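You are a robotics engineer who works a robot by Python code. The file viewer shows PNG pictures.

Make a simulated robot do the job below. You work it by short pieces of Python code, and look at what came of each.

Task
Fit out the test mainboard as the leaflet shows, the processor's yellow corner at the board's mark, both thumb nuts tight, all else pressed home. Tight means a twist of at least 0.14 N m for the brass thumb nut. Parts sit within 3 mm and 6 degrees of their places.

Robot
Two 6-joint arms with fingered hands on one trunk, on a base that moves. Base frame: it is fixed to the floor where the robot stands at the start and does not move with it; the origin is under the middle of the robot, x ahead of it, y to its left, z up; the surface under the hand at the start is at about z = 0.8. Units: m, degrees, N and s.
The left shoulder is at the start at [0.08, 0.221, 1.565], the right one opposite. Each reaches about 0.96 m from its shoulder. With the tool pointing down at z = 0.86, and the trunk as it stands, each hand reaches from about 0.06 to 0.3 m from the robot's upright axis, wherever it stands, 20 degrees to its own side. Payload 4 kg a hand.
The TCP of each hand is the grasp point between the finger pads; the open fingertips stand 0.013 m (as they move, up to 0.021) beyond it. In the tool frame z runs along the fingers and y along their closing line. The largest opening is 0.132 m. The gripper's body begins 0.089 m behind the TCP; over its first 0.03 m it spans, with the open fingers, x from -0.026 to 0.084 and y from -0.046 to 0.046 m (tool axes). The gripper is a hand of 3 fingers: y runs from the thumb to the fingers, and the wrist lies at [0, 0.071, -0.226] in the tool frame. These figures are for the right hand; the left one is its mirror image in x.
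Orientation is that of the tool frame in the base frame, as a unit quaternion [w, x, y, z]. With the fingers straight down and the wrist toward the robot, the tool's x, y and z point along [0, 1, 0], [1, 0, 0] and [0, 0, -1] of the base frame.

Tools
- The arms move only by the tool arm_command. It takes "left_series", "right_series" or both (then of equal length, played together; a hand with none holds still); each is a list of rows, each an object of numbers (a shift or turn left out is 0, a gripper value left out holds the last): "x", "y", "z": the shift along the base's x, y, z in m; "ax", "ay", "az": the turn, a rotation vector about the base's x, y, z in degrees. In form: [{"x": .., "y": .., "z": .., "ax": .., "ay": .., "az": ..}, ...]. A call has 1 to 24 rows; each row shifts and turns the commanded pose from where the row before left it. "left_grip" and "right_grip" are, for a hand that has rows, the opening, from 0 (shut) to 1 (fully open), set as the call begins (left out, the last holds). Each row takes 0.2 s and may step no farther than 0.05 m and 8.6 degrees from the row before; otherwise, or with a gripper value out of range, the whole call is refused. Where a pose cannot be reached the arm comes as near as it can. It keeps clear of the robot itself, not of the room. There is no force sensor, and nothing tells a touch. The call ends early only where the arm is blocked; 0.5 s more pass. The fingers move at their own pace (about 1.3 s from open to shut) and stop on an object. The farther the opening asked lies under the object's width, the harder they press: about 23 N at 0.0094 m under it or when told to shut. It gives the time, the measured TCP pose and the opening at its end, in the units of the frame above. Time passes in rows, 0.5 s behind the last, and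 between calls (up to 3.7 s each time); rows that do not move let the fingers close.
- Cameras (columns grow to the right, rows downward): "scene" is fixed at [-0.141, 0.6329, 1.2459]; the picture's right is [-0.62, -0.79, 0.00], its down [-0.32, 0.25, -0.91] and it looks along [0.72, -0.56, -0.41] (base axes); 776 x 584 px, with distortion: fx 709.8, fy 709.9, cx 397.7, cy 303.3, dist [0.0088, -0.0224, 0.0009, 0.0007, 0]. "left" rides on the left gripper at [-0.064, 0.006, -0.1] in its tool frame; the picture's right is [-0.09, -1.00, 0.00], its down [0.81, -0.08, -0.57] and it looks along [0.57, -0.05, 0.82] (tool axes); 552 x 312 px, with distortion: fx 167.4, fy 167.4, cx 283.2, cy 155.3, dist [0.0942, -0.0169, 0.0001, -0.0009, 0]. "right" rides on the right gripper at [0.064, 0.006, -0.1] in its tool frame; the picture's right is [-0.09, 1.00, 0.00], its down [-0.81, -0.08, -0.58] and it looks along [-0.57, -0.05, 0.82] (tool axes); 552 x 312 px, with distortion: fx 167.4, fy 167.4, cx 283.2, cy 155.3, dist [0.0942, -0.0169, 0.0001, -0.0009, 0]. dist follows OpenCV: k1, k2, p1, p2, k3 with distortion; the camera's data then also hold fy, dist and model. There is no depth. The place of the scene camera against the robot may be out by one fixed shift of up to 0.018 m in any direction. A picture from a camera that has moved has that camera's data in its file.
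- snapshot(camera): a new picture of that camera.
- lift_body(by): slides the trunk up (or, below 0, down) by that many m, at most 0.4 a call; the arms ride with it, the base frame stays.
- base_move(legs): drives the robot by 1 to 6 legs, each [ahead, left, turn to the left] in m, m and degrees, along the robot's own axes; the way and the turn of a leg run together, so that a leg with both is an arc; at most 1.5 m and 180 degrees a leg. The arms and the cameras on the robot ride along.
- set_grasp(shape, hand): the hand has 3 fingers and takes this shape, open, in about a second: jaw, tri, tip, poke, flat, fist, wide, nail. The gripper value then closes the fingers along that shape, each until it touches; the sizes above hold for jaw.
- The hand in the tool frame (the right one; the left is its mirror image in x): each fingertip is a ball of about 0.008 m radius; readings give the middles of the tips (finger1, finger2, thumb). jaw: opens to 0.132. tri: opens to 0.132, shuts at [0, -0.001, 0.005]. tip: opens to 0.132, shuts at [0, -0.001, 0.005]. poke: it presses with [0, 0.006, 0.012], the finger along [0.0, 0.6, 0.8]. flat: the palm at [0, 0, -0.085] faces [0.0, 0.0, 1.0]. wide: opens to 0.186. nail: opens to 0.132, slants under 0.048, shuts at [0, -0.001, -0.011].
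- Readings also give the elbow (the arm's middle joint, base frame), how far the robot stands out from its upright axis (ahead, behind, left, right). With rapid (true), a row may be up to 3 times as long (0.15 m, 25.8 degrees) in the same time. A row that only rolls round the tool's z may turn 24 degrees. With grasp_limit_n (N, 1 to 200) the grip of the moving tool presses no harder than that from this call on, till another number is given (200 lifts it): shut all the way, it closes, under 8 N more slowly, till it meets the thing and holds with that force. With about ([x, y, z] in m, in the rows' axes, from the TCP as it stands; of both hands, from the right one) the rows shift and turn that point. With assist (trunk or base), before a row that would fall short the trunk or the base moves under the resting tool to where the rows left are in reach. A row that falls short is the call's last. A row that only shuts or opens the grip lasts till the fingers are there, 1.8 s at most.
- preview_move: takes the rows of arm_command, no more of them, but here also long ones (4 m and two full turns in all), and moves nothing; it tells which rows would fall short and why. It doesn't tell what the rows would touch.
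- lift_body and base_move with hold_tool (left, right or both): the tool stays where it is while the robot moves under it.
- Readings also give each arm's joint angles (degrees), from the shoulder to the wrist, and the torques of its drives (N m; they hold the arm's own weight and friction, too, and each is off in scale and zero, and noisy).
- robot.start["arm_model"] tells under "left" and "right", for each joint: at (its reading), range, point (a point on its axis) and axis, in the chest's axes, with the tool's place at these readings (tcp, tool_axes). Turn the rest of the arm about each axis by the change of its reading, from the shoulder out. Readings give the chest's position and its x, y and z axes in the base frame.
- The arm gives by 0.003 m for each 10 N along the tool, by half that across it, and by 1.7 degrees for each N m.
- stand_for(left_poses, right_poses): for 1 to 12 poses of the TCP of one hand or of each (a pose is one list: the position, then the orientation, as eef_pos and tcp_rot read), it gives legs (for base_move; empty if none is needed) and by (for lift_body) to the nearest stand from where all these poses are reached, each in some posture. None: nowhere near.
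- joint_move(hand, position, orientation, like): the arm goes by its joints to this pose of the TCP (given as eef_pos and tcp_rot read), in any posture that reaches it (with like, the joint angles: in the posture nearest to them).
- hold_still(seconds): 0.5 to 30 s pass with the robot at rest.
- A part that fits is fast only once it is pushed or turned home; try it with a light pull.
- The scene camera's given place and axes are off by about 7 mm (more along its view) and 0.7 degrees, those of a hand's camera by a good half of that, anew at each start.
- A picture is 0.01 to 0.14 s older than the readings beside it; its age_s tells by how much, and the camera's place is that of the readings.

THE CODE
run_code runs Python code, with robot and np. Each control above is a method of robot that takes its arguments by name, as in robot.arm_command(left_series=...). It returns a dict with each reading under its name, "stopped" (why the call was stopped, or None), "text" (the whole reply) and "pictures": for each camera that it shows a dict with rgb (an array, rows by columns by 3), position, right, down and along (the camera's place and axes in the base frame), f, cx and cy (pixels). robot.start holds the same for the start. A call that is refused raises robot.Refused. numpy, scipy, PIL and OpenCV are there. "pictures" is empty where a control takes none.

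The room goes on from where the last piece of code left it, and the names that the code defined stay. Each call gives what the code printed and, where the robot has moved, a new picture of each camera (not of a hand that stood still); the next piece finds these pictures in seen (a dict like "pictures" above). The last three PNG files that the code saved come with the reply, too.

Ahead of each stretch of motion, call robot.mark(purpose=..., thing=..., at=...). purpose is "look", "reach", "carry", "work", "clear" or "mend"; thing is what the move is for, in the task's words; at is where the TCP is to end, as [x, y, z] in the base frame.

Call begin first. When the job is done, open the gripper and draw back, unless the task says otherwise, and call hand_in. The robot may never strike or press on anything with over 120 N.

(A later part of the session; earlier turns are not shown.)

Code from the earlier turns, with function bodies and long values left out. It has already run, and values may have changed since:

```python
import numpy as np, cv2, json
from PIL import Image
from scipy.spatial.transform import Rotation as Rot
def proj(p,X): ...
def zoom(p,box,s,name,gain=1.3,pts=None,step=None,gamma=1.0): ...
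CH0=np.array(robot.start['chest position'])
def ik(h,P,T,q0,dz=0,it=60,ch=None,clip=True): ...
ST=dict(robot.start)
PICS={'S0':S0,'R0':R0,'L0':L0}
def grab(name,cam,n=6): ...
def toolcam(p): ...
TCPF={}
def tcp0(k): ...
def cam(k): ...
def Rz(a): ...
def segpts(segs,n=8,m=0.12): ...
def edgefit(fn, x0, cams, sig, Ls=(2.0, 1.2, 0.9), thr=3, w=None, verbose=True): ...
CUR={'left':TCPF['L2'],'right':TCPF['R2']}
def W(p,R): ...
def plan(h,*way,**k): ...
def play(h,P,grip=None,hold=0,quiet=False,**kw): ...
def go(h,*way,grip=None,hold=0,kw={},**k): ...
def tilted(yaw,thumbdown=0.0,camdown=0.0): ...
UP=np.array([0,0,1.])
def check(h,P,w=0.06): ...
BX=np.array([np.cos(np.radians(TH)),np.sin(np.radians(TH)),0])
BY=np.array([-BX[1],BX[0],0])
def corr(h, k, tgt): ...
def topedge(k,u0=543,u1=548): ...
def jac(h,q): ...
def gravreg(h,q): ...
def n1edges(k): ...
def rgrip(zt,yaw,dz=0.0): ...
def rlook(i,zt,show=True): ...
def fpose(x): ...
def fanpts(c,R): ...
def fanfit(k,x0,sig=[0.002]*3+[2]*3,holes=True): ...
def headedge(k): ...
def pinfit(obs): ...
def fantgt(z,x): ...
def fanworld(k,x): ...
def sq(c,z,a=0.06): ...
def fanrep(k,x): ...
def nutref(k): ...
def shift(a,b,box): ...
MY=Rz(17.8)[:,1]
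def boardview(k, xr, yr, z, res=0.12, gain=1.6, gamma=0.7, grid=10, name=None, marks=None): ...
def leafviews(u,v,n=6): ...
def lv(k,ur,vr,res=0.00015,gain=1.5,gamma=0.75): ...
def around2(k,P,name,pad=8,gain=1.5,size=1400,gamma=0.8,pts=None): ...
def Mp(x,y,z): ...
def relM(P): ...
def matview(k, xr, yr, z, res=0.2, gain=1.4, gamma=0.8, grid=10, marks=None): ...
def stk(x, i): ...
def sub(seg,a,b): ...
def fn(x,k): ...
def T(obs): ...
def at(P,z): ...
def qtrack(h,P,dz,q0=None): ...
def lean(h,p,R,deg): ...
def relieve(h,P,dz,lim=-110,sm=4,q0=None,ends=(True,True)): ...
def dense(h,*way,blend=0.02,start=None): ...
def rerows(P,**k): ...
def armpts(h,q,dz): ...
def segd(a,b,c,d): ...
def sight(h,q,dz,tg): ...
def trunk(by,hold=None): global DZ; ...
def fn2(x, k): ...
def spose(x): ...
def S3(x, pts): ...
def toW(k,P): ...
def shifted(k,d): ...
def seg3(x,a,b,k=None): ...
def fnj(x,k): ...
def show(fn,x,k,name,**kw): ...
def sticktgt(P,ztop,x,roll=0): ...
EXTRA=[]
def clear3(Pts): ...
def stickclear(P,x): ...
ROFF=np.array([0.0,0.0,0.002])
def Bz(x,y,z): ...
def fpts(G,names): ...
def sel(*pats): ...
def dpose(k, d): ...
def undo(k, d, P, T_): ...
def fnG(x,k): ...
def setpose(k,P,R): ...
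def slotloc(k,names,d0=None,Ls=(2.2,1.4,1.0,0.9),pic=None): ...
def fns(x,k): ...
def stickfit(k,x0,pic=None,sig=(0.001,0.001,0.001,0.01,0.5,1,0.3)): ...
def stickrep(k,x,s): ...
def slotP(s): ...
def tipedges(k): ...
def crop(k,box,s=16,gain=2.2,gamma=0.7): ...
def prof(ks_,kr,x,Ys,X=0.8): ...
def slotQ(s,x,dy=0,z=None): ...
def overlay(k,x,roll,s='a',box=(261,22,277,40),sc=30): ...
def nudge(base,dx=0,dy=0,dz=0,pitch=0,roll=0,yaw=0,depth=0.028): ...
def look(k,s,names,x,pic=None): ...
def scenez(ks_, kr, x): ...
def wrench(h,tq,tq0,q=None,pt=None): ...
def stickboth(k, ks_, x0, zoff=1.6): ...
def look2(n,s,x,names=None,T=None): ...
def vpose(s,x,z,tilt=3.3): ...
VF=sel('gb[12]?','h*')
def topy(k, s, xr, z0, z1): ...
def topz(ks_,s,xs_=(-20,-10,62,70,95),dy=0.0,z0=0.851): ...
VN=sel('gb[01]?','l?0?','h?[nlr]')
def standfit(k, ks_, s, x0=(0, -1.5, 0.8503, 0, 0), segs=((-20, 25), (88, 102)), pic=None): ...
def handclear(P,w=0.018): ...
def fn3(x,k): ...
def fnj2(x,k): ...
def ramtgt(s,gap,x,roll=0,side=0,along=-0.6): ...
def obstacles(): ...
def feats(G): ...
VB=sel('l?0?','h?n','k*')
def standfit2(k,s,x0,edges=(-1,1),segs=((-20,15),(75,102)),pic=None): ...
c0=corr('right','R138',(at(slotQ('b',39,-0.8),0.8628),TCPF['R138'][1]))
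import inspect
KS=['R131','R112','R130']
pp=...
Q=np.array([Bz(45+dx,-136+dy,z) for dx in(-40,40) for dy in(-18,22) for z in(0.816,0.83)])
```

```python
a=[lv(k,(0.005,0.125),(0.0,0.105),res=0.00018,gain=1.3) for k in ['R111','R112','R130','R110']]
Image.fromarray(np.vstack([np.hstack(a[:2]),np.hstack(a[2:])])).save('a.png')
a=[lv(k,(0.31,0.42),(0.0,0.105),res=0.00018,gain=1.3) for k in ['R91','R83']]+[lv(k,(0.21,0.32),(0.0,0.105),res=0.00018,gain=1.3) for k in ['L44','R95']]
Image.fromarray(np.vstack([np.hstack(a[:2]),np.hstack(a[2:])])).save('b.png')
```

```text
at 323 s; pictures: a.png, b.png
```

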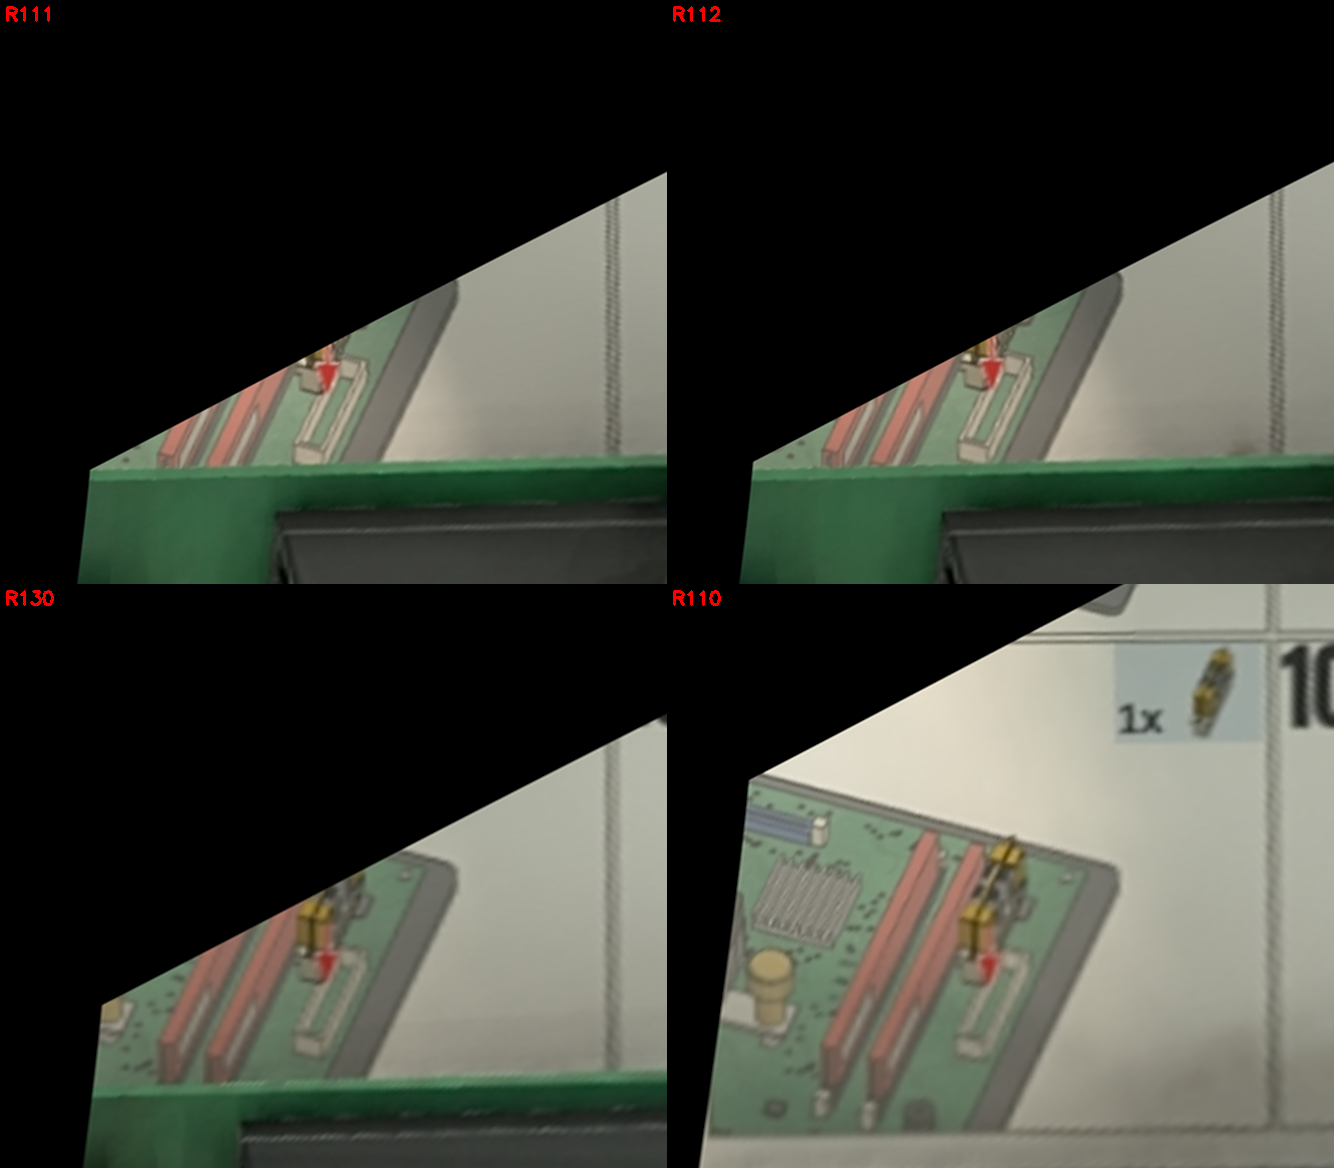

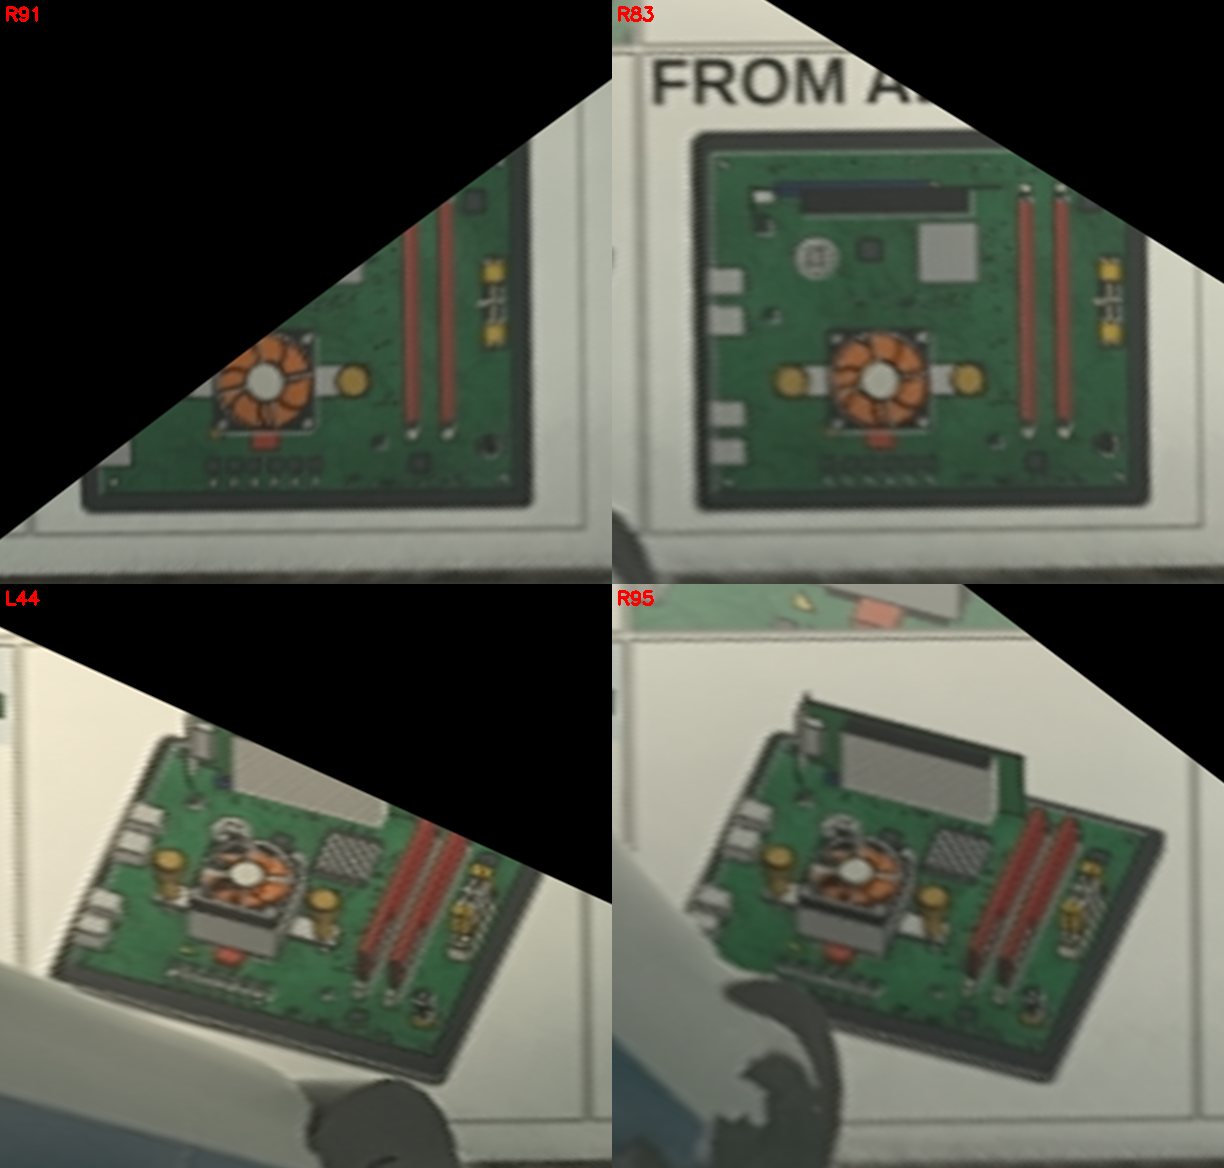

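```python
MD=dict(t=0.8,L=26.0,h=5.15,bt=-3.3,bb=-21.7,a0=1.0,a1=10.8,b0=13.3,b1=23.0,ct=-26.0,cw=5.2,cb=-30.0,cl=26.0)
def modedges(D,names):
    t,L,h,bt,bb=D['t'],D['L'],D['h'],D['bt'],D['bb']
    E={'rim+':([t,-L,0],[t,L,0],12),'rim-':([-t,-L,0],[-t,L,0],12),
       'endL+':([t,L,0],[t,L,-20],6),'endL-':([-t,L,0],[-t,L,-20],6),'endR+':([t,-L,0],[t,-L,-5],3),'rimL':([-t,L,0],[t,L,0],2),
       'cl+':([D['cw'],8,D['cb']],[D['cw'],D['cl'],D['cb']],5),'cr+':([D['cw'],-8,D['cb']],[D['cw'],-D['cl'],D['cb']],5),
       'tl+':([D['cw'],8,D['ct']],[D['cw'],D['cl'],D['ct']],5),'tr+':([D['cw'],-8,D['ct']],[D['cw'],-D['cl'],D['ct']],5)}
    for i,(u,v) in enumerate([(D['b1'],D['b0']),(D['a1'],D['a0']),(-D['a0'],-D['a1']),(-D['b0'],-D['b1'])]):
        for sg,s in((1,'+'),(-1,'-')):
            E['top%d%s'%(i,s)]=([sg*h,u,bt],[sg*h,v,bt],4)
            E['bot%d%s'%(i,s)]=([sg*h,u,bb],[sg*h,v,bb],4)
            E['vl%d%s'%(i,s)]=([sg*h,u,bt],[sg*h,u,bb],5)
            E['vr%d%s'%(i,s)]=([sg*h,v,bt],[sg*h,v,bb],5)
            E['tr%d%s'%(i,s)]=([sg*(h-2.5),v,bt],[sg*h,v,bt],2)
            E['tl%d%s'%(i,s)]=([sg*(h-2.5),u,bt],[sg*h,u,bt],2)
    out=[segpts([(np.array(E[n][0],float),np.array(E[n][1],float))],E[n][2],0.18) for n in names]
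    return np.vstack([o[0] for o in out]),np.vstack([o[1] for o in out])
NM=['rim+','rim-','endL+','top0-','top1-','top2-','top3-','bot0+','vl0+','vr0+','vr1+','vr2+','vr3+','cl+','cr+','tl+','tr+','tr0+','tr1+','tr2+']
dk=['t','L','h','bt','bb','a0','a1','b0','b1','ct','cw','cb']
KS=['R131','R130','R112','R110']
def fnm(x,k):
    D=dict(MD); D.update(zip(dk,x[4:4+len(dk)])); nm=[n for n in NM if not(k=='R112' and n.endswith('-') and n!='rim-')]
    P,Tn=modedges(D,nm); R=Rz(x[3]); i=KS.index(k); d=np.zeros(3) if i==0 else x[4+len(dk)+3*(i-1):][:3]*1e-3
    return Mp(x[0],x[1],x[2]*1e-3)+1e-3*P@R.T+d,Tn@R.T
xm9=edgefit(fnm,[34.7,134.45,845.5,17.7]+[MD[k] for k in dk]+[0]*9,{k:cam(k) for k in KS},[1,1,1,1]+[0.5]*len(dk)+[0.4]*9,Ls=(1.8,1.2,1.0))
print(dict(zip(dk,xm9[4:].round(2))))
Q=fnm(xm9,'R131')[0]; around2('R131',Q,'a.png',pts=Q,size=1100)
DZ=ST['chest position'][2]-CH0[2]; print('DZ',DZ)
PMc=Mp(34.7,134.45,0.843)
q0=np.array(ST['right_joint angles'],float)
for dz in(0,-0.02,-0.04,-0.06,-0.08):
    for nm,P,y in(('pick',PMc,17.7),('hover',at(PMc,0.885),17.7),('place',Bz(44.87,-136.24,0.857),105.6),('hoverpl',Bz(44.87,-136.24,0.885),105.6)):
        q,e=ik('right',P,tilted(y,3),q0,dz,clip=False); print(dz,nm,q.round(0),round(e,4))
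```

```text
fit [34.61431, 134.49087, 845.49406, 17.55338, 0.81859, 26.11091, 5.71077, -3.48323, -21.03037, 1.09053, 10.89285, 13.22518, 23.35685, -24.33134, 5.83379, -30.14052, -0.21525, -0.20134, -0.04474, 0.58832, 0.12536, 0.65577, 0.20262, 0.29536, -0.73412] sd [0.30461, 0.13641, 0.49151, 0.05519, 0.01763, 0.13957, 0.06197, 0.09702, 0.16119, 0.05, 0.07994, 0.08147, 0.12514, 0.1952, 0.09288, 0.21726, 0.09856, 0.06417, 0.28279, 0.22725, 0.08966, 0.17415, 0.22026, 0.09509, 0.38069] rms px 0.19 {'R131': '100/101', 'R130': '101/101', 'R112': '85/85', 'R110': '101/101'}
{'t': np.float64(0.82), 'L': np.float64(26.11), 'h': np.float64(5.71), 'bt': np.float64(-3.48), 'bb': np.float64(-21.03), 'a0': np.float64(1.09), 'a1': np.float64(10.89), 'b0': np.float64(13.23), 'b1': np.float64(23.36), 'ct': np.float64(-24.33), 'cw': np.float64(5.83), 'cb': np.float64(-30.14)}
DZ 0.0004999999999999449
0 pick [-46.  34.   0.  26.  16. -93.  24.] 0.0
0 hover [ -46.   26.    0.   47.   17. -107.   28.] 0.0
0 place [ -2.  25.   0.  44. -40. -66. -87.] 0.0
0 hoverpl [ -2.  22.   0.  54. -38. -71. -92.] 0.0
-0.02 pick [ -46.   29.    0.   38.   17. -101.   26.] 0.0
-0.02 hover [ -46.   25.    0.   53.   18. -111.   29.] 0.0
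-0.02 place [ -2.  23.   0.  51. -39. -70. -91.] 0.0
-0.02 hoverpl [ -2.  21.   0.  59. -37. -74. -95.] 0.0
-0.04 pick [ -46.   27.    0.   46.   17. -106.   28.] 0.0
-0.04 hover [ -46.   23.    0.   59.   18. -115.   31.] 0.0
-0.04 place [ -2.  21.   0.  57. -38. -73. -94.] 0.0
-0.04 hoverpl [ -2.  20.   0.  64. -37. -77. -97.] 0.0
-0.06 pick [ -46.   25.    0.   53.   17. -111.   29.] 0.0
-0.06 hover [ -46.   23.    0.   64.   19. -119.   32.] 0.0
-0.06 place [ -2.  20.   0.  62. -37. -76. -96.] 0.0
-0.06 hoverpl [ -2.  19.   0.  69. -36. -80. -99.] 0.0
-0.08 pick [ -46.   24.    0.   58.   18. -114.   31.] 0.0
-0.08 hover [ -46.   22.    0.   68.   19. -122.   33.] 0.0
-0.08 place [ -2.  19.   0.  67. -37. -79. -99.] 0.0
-0.08 hoverpl [  -2.   19.    0.   73.  -36.  -83. -102.] 0.0
at 323 s; pictures: a.png
```

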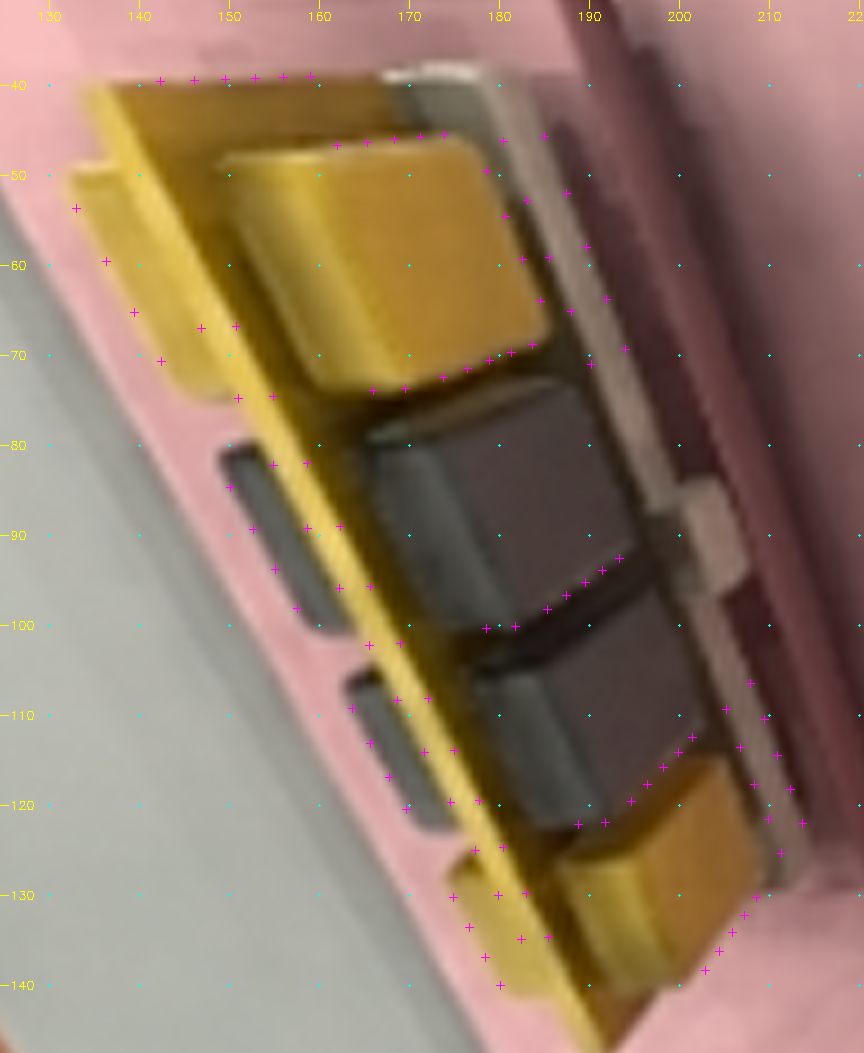

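```python
P=[CUR['right'],nudge(c0,-1.2,2,-10),nudge(c0,-0.5,3,-4),nudge(c0,0,2.5,2),nudge(c0,0,1,12),nudge(c0,-3,3,26)]
robot.mark(purpose='clear',thing='second RAM stick',at=P[-1][0].tolist())
play('right',P)
grab('R140','right'); grab('S140','scene')
```

```text
right t=324.6 p=[ 0.5772 -0.2286  0.8894] err(mm)=[-1.9  5.   1. ] yaw=105.64 tilt=[-0.68  2.45] w=0.0000 q=[-5.9, 18.0, 0.0, 61.1, -38.2, -75.2, -90.9] stop=None
   > right joints allow a turn about the tool's z of: [80.0, -60.0]
at 325 s; pictures: scene, right
```

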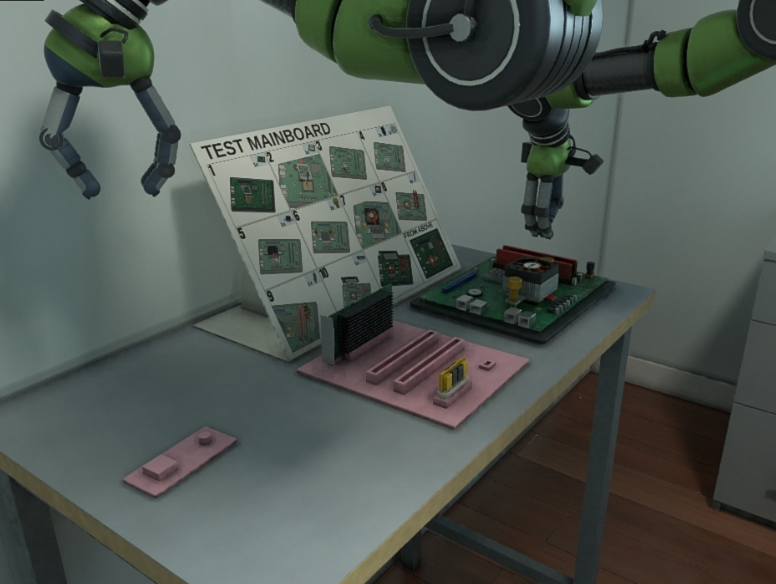

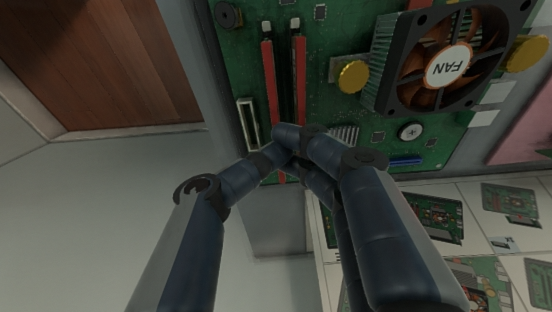

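```python
print(VB, VN, VF)
slotloc('R140',VB)
for s in 'ab':
    xx=standfit2('R140',s,[0,0,0.8503,0,0],segs=((-20,10),(15,30)),pic='%s.png'%s)
topz('S140','a')
```

```text
['la0n', 'la0f', 'la0l', 'la0r', 'lb0n', 'lb0f', 'lb0l', 'lb0r', 'hon', 'hin', 'kol', 'kor', 'kil', 'kir'] ['la0n', 'la0f', 'la0l', 'la0r', 'gb0l', 'gb0r', 'gb1l', 'gb1r', 'lb0n', 'lb0f', 'lb0l', 'lb0r', 'hon', 'hol', 'hor', 'hin', 'hil', 'hir'] ['gb1l', 'gb1r', 'gb2l', 'gb2r', 'hon', 'hof', 'hol', 'hor', 'hin', 'hif', 'hil', 'hir']
fit [0.00113, -0.00031, -2e-05, 0.00891, 0.00711, 0.02336] sd [0.00014, 0.00014, 0.00021, 0.11898, 0.1184, 0.05424] rms px 0.16 {'R140': '74/74'}
R140 tcp [[  35.65 -104.57   69.41]] vs reading [ 1.13 -0.31 -0.02] yaw 105.73 [-0.64  2.46]
a along -1.04 sideways 1.00 top z 0.8499 yaw 0.07
b along -0.25 sideways -1.02 top z 0.8505 yaw -0.03
S140 {-20: 855.96, -10: 856.05, 62: 856.04, 70: 856.03, 95: 855.95}
at 325 s; pictures: a.png, b.png
```

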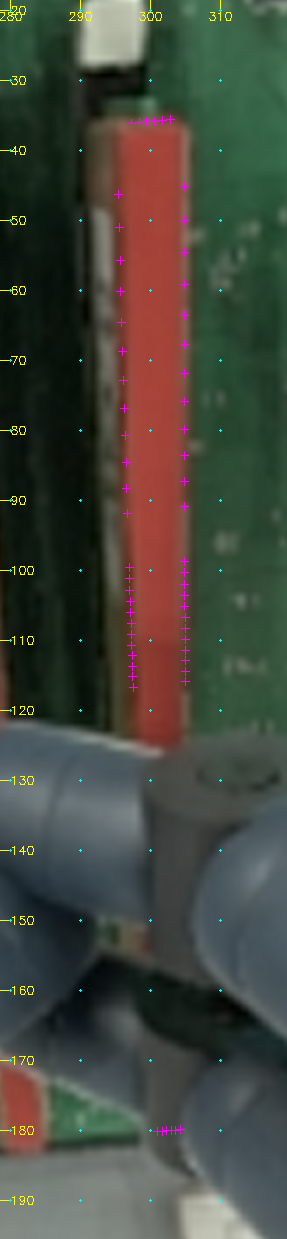

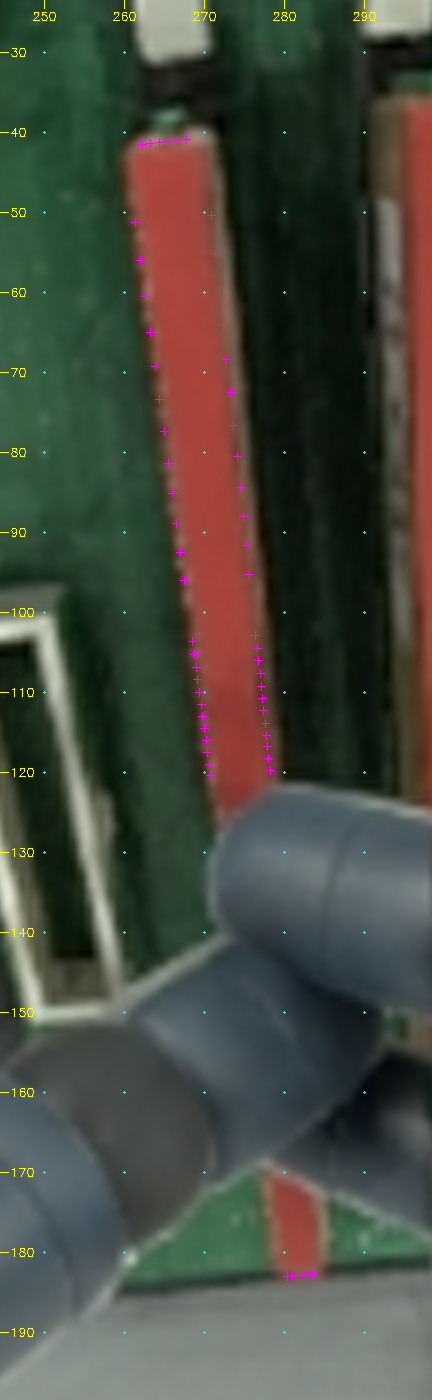

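```python
print(ROFF)
MD.update(dict(t=0.8,L=26.1,h=5.65,bt=-3.45,bb=-21.1,a0=1.05,a1=10.9,b0=13.2,b1=23.3,ct=-25.0,cw=5.6,cb=-30.0))
EXTRA_b=(slotQ('b',40.05,-1,0.85),15.6,(0.132,0.007),0.8505)
print(EXTRA, obstacles())
MODP=Mp(34.65,134.5,0.8455); MODY=17.6
off=np.array([-0.0015,0.0035,0.001])
hovm=W(at(MODP,0.869)-off,tilted(MODY,3))
D=dense('right',W(at(CUR['right'][0],0.905)+0.02*BY-0.012*BX,tilted(101,3)),W([0.41,0.075,0.908],tilted(27,3)),W(at(hovm[0],0.895),hovm[1]),hovm,blend=0.025)
D2,d=relieve('right',D,DZ); print(d.round(0))
P=rerows(D2); print(len(P)); print(qtrack('right',P,DZ).round(0)); print(handclear(P,0.032)); check('right',P)
```

```text
[0.    0.    0.002]
[(array([ 0.5776, -0.211 ,  0.    ]), 15.6, (0.134, 0.007), 0.851)] [(array([0.5482, 0.1441, 0.    ]), 17.6, (0.016, 0.148), 0.876), (array([ 0.5147, -0.137 ,  0.    ]), 15.3, (0.06, 0.06), 0.87), (array([ 0.5017, -0.0876,  0.    ]), 0, (0.02, 0.02), 0.864), (array([ 0.5294, -0.188 ,  0.    ]), 0, (0.02, 0.02), 0.864), (array([0.3949, 0.1242, 0.    ]), 17.6, (0.016, 0.056), 0.846), (array([ 0.5135, -0.2766,  0.    ]), 0, (0.014, 0.014), 0.844), (array([ 0.5776, -0.211 ,  0.    ]), 15.6, (0.134, 0.007), 0.851)]
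[ 0.  0.  0.  0.  0.  0.  0.  0.  0.  0.  0.  0.  0.  0.  0.  0.  0.  0.  0.  0.  0.  0.  0.  0.  0.  0.  0.  0.  0.  0.  0.  0.  1.  2.  3.  4.  5.  6.  7.
  8.  8.  9. 10. 10. 11. 11. 12. 12. 13. 13. 13. 13. 14. 14. 14. 14. 14. 14. 14. 14. 14. 14. 14. 14. 14. 14. 13. 13. 13. 12. 12. 11. 10.  9.  7.  5.  3.  2.
  1.  0.  0.]
16
[[  -5.   19.    0.   59.  -38.  -75.  -91.    0.]
 [  -6.   17.    0.   63.  -38.  -78.  -90.    0.]
 [  -9.   16.    0.   66.  -37.  -85.  -85.    0.]
 [ -13.   15.    0.   67.  -36.  -92.  -75.    0.]
 [ -17.   15.    0.   67.  -34.  -98.  -66.    0.]
 [ -20.   16.    0.   67.  -30. -104.  -56.    0.]
 [ -24.   15.    0.   69.  -26. -108.  -46.    0.]
 [ -26.   11.    0.   74.  -21. -108.  -36.    0.]
 [ -29.    9.    0.   77.  -16. -109.  -26.    0.]
 [ -32.    8.    0.   78.  -10. -109.  -15.    0.]
 [ -35.    9.    0.   78.   -3. -110.   -4.    0.]
 [ -38.   10.    0.   77.    4. -109.    6.    0.]
 [ -41.   13.    0.   72.   11. -109.   17.    0.]
 [ -44.   19.    0.   62.   15. -108.   25.    0.]
 [ -45.   25.    0.   50.   17. -106.   27.    0.]
 [ -45.   28.    0.   41.   17. -102.   26.    0.]]
[23, 23, 29, 24, 22, 22, 22, 28, 36, 63, 78, 54, 44, 37, 28, 16]
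rows 15 max [0.037 7.811] leaf (np.float64(0.125), np.float64(0.249))
every row is in reach
at 325 s; pictures: scene
```

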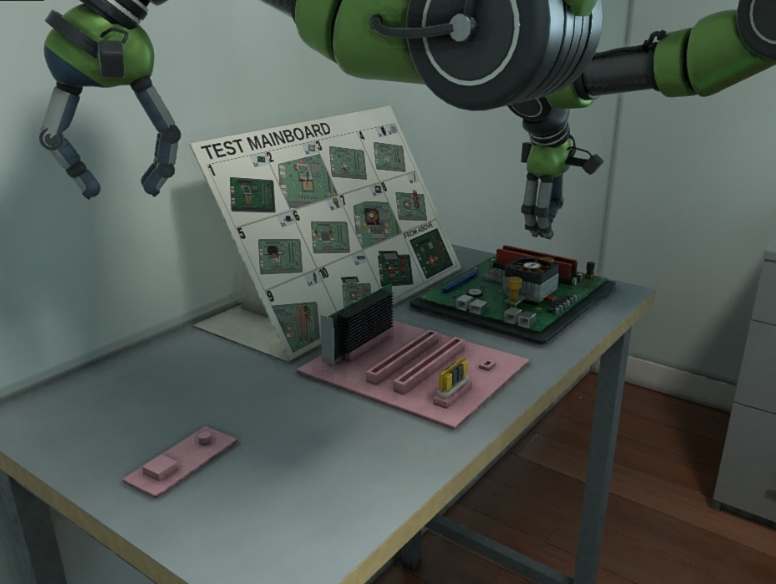

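```python
robot.mark(purpose='reach',thing='power module',at=at(MODP,0.843).tolist())
play('right',P,grip=0.032/0.132)
grab('R141','right'); grab('S141','scene')
check('right',plan('right',W(at(hovm[0],0.840),hovm[1])))
print(ST['right_fingertips'], ST['chest position'])
```

```text
right t=328.8 p=[0.3873 0.1332 0.871 ] err(mm)=[-1.1  5.   3. ] yaw=17.83 tilt=[2.47 0.47] w=0.0322 q=[-45.7, 28.5, 0.0, 41.1, 16.8, -103.0, 26.8] stop=None
   > right joints allow a turn about the tool's z of: [140.0, -200.0]
rows 3 max [0.017 0.   ] leaf (np.float64(0.158), np.float64(0.293))
every row is in reach
[[0.0119, 0.0238, 0.0057], [-0.0127, 0.0237, 0.0053], [-0.0002, -0.0255, 0.0035]] [0.0027, 0.0024, 1.5667]
at 329 s; pictures: scene, right
```

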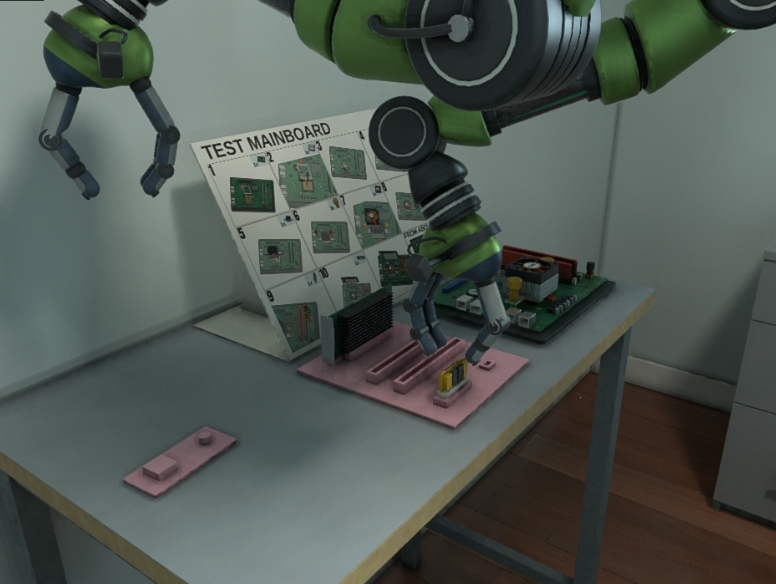

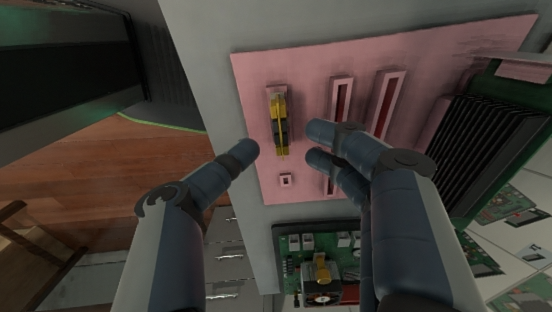

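```python
def modx0(k,Pw=None,Rw=None):
    p,R=TCPF[k] if k in TCPF else tcp0(k); Pw=MODP if Pw is None else Pw; Rw=Rz(MODY) if Rw is None else Rw
    M0=np.array([[0,1,0],[1,0,0],[0,0,-1.]]).T
    return np.r_[R.T@(Pw-p),np.degrees(Rot.from_matrix(R.T@Rw@M0.T).as_rotvec())]
def modfit(k,x0,names,sig=[0.002]*3+[0.5]*3,Ls=(2.2,1.4,1.0),pic='a.png',extra=None):
    def fn(x,kk):
        P,Tn=modedges(MD,names)
        if extra is not None:
            P2,T2=extra; P=np.vstack([P,P2]); Tn=np.vstack([Tn,T2])
        return S3(x,P),Tn@spose(x)[1].T
    tc=toolcam(PICS[k]); x=edgefit(fn,x0,{k:tc},sig,Ls=Ls)
    if pic:
        uv=proj(tc,fn(x,k)[0]); a=(uv.min(0)-16).astype(int); b=(uv.max(0)+16).astype(int)
        zoom(tc,(a[0],a[1],b[0],b[1]),int(1200/(b-a).max()),pic,gain=1.5,pts=uv,gamma=0.8)
    return x
x0=modx0('R141'); print(x0)
N1=['rim+','rim-']+['top%d%s'%(i,s) for i in range(4) for s in '+-']+['tr0+','tr0-','tr3+','tr3-','tl3+','tl3-','vl0+','vl0-']
x141=modfit('R141',x0,N1)
print(relM(toW('R141',x141[:3])))
```

```text
[-0.0011 -0.0022  0.0259  2.4932  0.2899  0.2361]
fit [-0.00083, -0.002, 0.02489, 1.11105, 0.55913, 0.39059] sd [0.00032, 5e-05, 0.00066, 0.47378, 0.49474, 0.15324] rms px 0.30 {'R141': '78/78'}
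[[ 34.78 134.78 846.48]]
at 329 s; pictures: a.png
```

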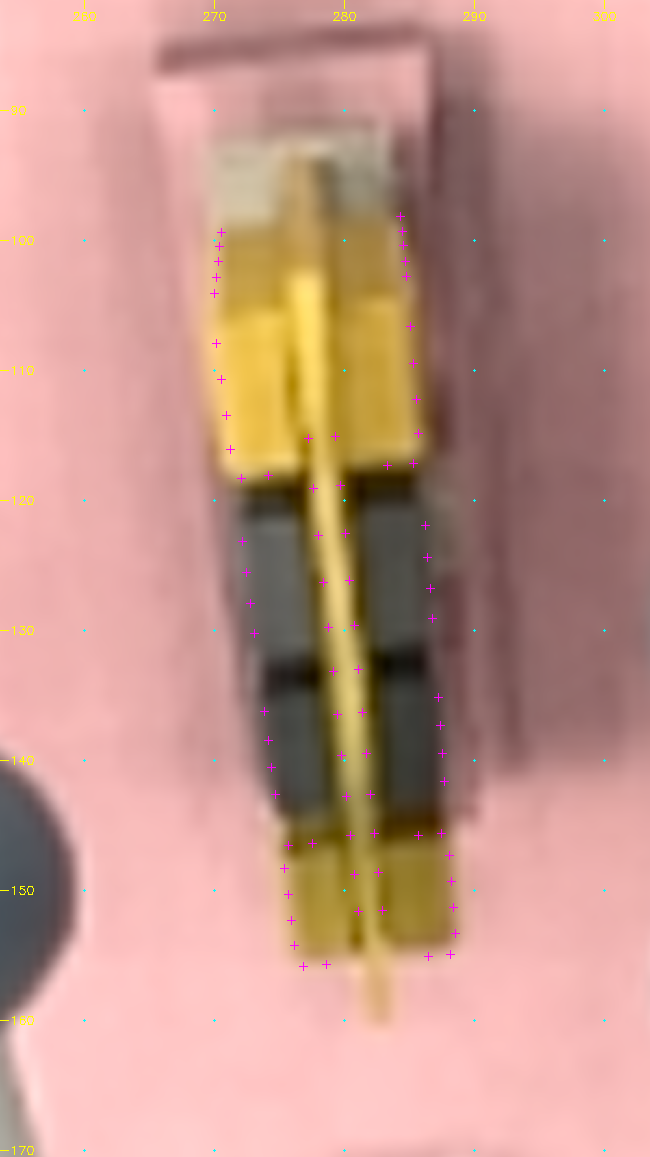

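```python
setpose('R141',*tcp0('R141'))
Pm=at(toW('R141',np.array([-0.0009,-0.0021,0.0255])),0.8455)
Rt=tilted(17.6,2.8)
tgt=(Pm-Rt@np.array([-0.0003,-0.0006,-0.0022]),Rt)
cmd=corr('right','R141',tgt); print(relM(tgt[0]),relM(cmd[0]))
go('right',cmd)
grab('R142','right')
x0=modx0('R142',Pm); print(x0)
x142=modfit('R142',x0,N1); print(relM(toW('R142',x142[:3])))
```

```text
[[ 35.41 135.   843.33]] [[ 34.73 129.97 839.9 ]]
right t=330.1 p=[0.3894 0.1297 0.8415] err(mm)=[1.1 2.3 1.6] yaw=17.82 tilt=[2.65 0.91] w=0.0322 q=[-45.4, 34.0, 0.0, 25.6, 16.3, -93.1, 23.6] stop=None
   > right joints allow a turn about the tool's z of: [140.0, -20.0]
[ 0.0022 -0.0019 -0.0039  2.834  -0.0395  0.1981]
fit [0.00299, -0.00067, -0.00729, 2.46964, 2.11129, 0.16301] sd [0.00026, 4e-05, 0.00046, 0.33898, 0.55345, 0.12205] rms px 0.27 {'R142': '78/78'}
[[ 35.72 135.48 848.96]]
at 330 s; pictures: scene, right, a.png
```

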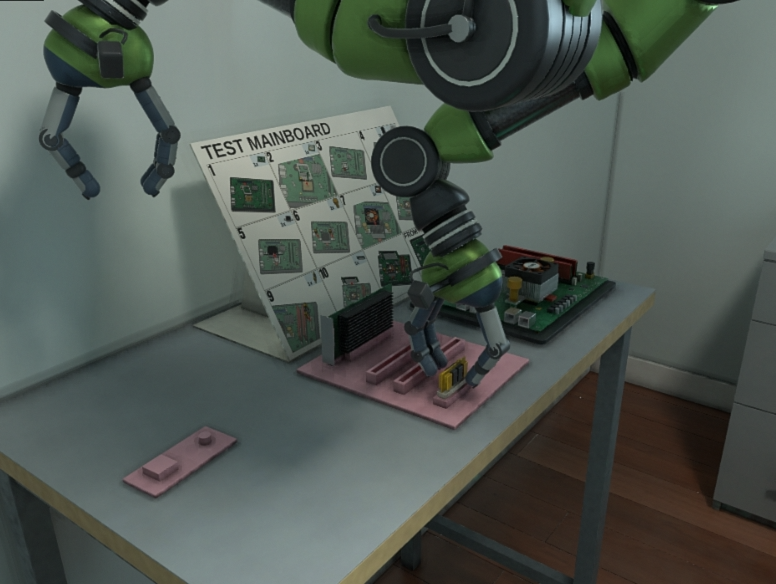

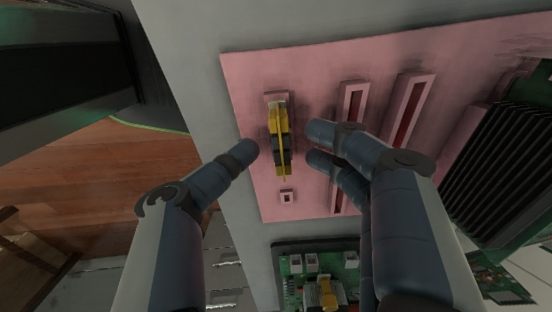

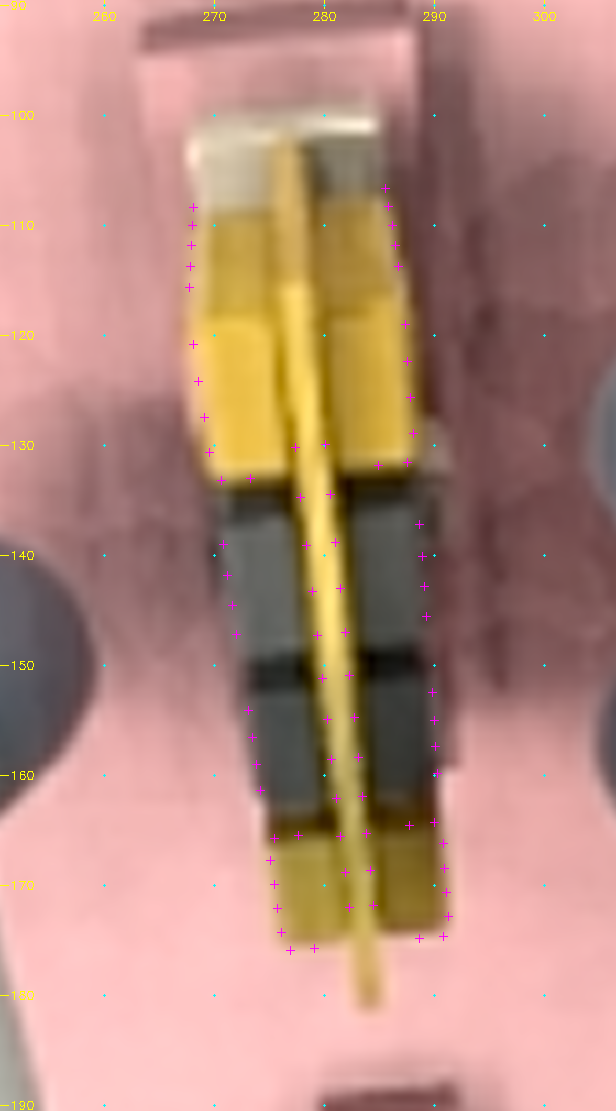

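```python
MD.update(hd=5.4,btd=-3.45)
def modedges(D,names):
    t,L,bb=D['t'],D['L'],D['bb']
    E={'rim+':([t,-L,0],[t,L,0],12),'rim-':([-t,-L,0],[-t,L,0],12),
       'endL+':([t,L,0],[t,L,-20],6),'endL-':([-t,L,0],[-t,L,-20],6),'endR+':([t,-L,0],[t,-L,-5],3),'rimL':([-.3,L,0],[.3,L,0],2),'rimR':([-.3,-L,0],[.3,-L,0],2),
       'cl+':([D['cw'],8,D['cb']],[D['cw'],D['cl'],D['cb']],5),'cr+':([D['cw'],-8,D['cb']],[D['cw'],-D['cl'],D['cb']],5),
       'tl+':([D['cw'],8,D['ct']],[D['cw'],D['cl'],D['ct']],5),'tr+':([D['cw'],-8,D['ct']],[D['cw'],-D['cl'],D['ct']],5)}
    for i,(u,v) in enumerate([(D['b1'],D['b0']),(D['a1'],D['a0']),(-D['a0'],-D['a1']),(-D['b0'],-D['b1'])]):
        h=D['h'] if i in(0,3) else D['hd']; bt=D['bt'] if i in(0,3) else D['btd']
        for sg,s in((1,'+'),(-1,'-')):
            E['top%d%s'%(i,s)]=([sg*h,u,bt],[sg*h,v,bt],4)
            E['bot%d%s'%(i,s)]=([sg*h,u,bb],[sg*h,v,bb],4)
            E['vl%d%s'%(i,s)]=([sg*h,u,bt],[sg*h,u,bb],5)
            E['vr%d%s'%(i,s)]=([sg*h,v,bt],[sg*h,v,bb],5)
            E['tr%d%s'%(i,s)]=([sg*(h-3.2),v,bt],[sg*(h-0.5),v,bt],3)
            E['tl%d%s'%(i,s)]=([sg*(h-3.2),u,bt],[sg*(h-0.5),u,bt],3)
            E['bl%d%s'%(i,s)]=([sg*(h-3.2),u,bb],[sg*(h-0.5),u,bb],3)
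    out=[segpts([(np.array(E[n][0],float),np.array(E[n][1],float))],E[n][2],0.18) for n in names]
    return np.vstack([o[0] for o in out]),np.vstack([o[1] for o in out])
N2=['rim+','rim-','rimL','rimR']+['top%d%s'%(i,s) for i in range(4) for s in '+-']+[a+s for a in('tr0','tl0','tr3','tl3','bl0') for s in '+-']
dk=['t','L','h','hd','bt','btd','bb','a0','a1','b0','b1']
KS=['R131','R130','R112','R110','R141','R142']
NM2=[n for n in NM if n[:3] not in('cl+','cr+','tl+','tr+')]+['tr0-','tl0-','tr3-','tl0+','rimL','rimR']
def fnm(x,k):
    D=dict(MD); D.update(zip(dk,x[4:4+len(dk)])); nm=N2 if k in('R141','R142') else [n for n in NM2 if not(k=='R112' and n.endswith('-') and n!='rim-')]
    P,Tn=modedges(D,nm); R=Rz(x[3]); i=KS.index(k); d=x[4+len(dk)+3*i:][:3]*1e-3
    return Mp(x[0],x[1],x[2]*1e-3)+1e-3*P@R.T+d,Tn@R.T
xx=np.r_[[34.7,134.45,845.5,17.6],[MD[k] for k in dk],np.zeros(12),relM(Pm)[0]*0,(toW('R142',x142[:3]*[1,1,0]+[-0.0006,0,-0.0039])-MODP)*1e3]
xx[-1]=0; xx[-6:-3]=(Pm-MODP)*1e3
xm9=edgefit(fnm,xx,{k:cam(k) for k in KS},[1,1,1,1]+[0.5]*len(dk)+[0.6]*18,Ls=(1.8,1.2,1.0),verbose=False)
print(xm9[:4].round(2),dict(zip(dk,xm9[4:].round(2).tolist())),xm9[4+len(dk):].reshape(-1,3).round(2))
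MD.update(zip(dk,xm9[4:]))
x142=modfit('R142',x142*[1,1,0,1,0,1]+[-0.0006,0,-0.0045,0,0,0],N2,sig=[0.003]*3+[0.3]*3)
x141=modfit('R141',x141,N2,sig=[0.003]*3+[0.3]*3,pic='b.png')
```

```text
[ 34.72 134.37 845.69  17.73] {'t': 0.81, 'L': 26.07, 'h': 5.9, 'hd': 5.84, 'bt': -3.96, 'btd': -3.5, 'bb': -20.77, 'a0': 1.05, 'a1': 10.9, 'b0': 13.16, 'b1': 23.2} [[-0.25  0.05 -0.39]
 [-0.64 -0.17 -0.97]
 [ 0.63  0.34  0.64]
 [ 0.26  0.52 -0.65]
 [-0.04  0.14  0.74]
 [ 1.1  -0.35  0.66]]
fit [0.00125, -0.00085, -0.00479, 2.70143, 0.03963, -0.02763] sd [0.00012, 4e-05, 0.00024, 0.36801, 0.18805, 0.13219] rms px 0.28 {'R142': '90/90'}
fit [-0.00106, -0.00209, 0.02485, 1.3406, 0.28348, 0.01577] sd [0.00015, 4e-05, 0.00036, 0.38693, 0.27564, 0.1636] rms px 0.29 {'R141': '90/90'}
at 330 s; pictures: a.png, b.png
```

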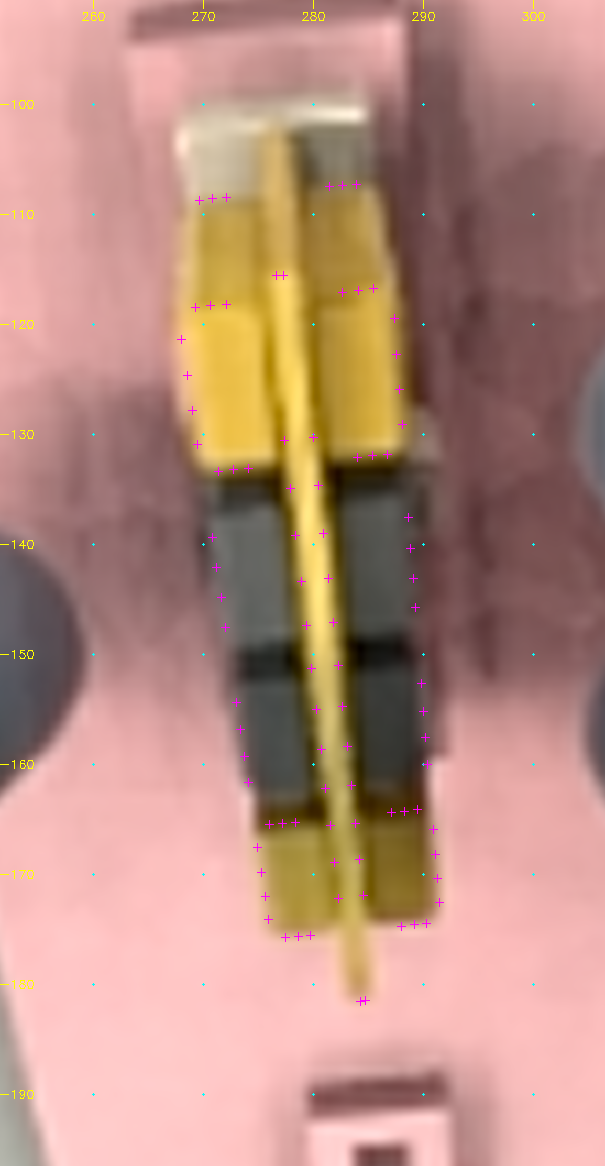

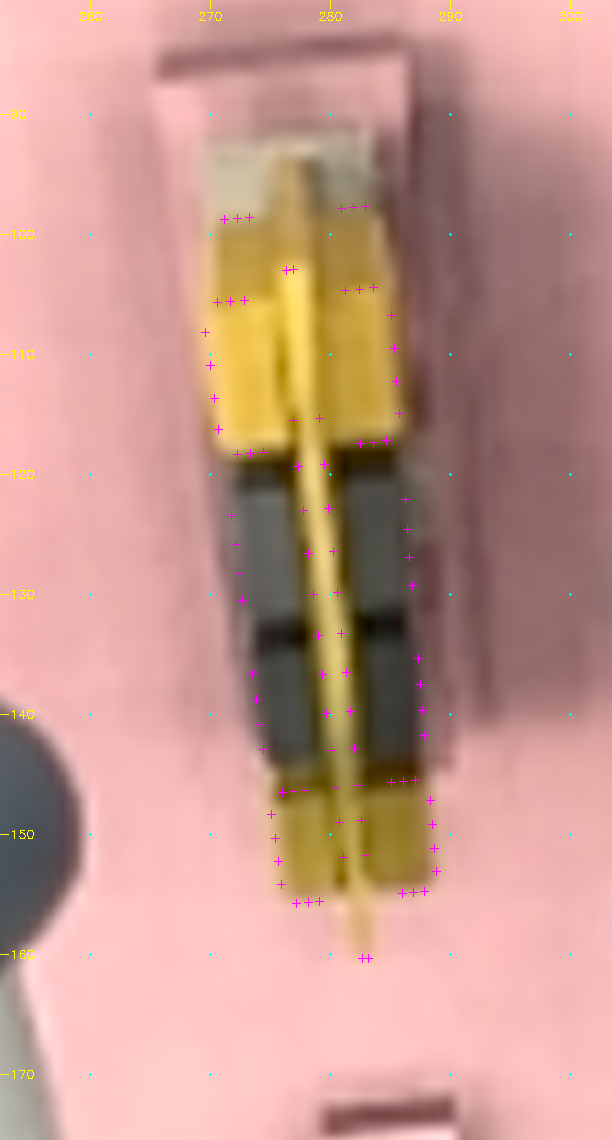

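```python
c1=(CUR['right'][0]+0.0017*MY+0.0019*UP,CUR['right'][1])
play('right',[CUR['right'],c1],grip=0.019/0.132,grasp_limit_n=15)
grab('R143','right'); x143=modfit('R143',x142+[-0.0015,0,0.0018,0,0,0],N2,sig=[0.003]*3+[0.3]*3)
print(ST['right_fingertips'])
```

```text
right t=330.9 p=[0.3875 0.1332 0.8423] err(mm)=[-0.3  4.2  0.5] yaw=17.82 tilt=[2.65 0.91] w=0.0206 q=[-45.6, 33.8, 0.0, 26.4, 16.4, -93.6, 23.9] stop=None
   > right joints allow a turn about the tool's z of: [140.0, -200.0]
fit [-0.00107, -0.0009, -0.0025, 2.88946, 0.15694, -0.043] sd [0.00014, 4e-05, 0.00026, 0.33852, 0.22093, 0.12327] rms px 0.29 {'R143': '90/90'}
[[0.0121, 0.0168, 0.0039], [-0.0123, 0.0159, 0.0047], [0.0002, -0.017, 0.0026]]
at 331 s; pictures: scene, right, a.png
```

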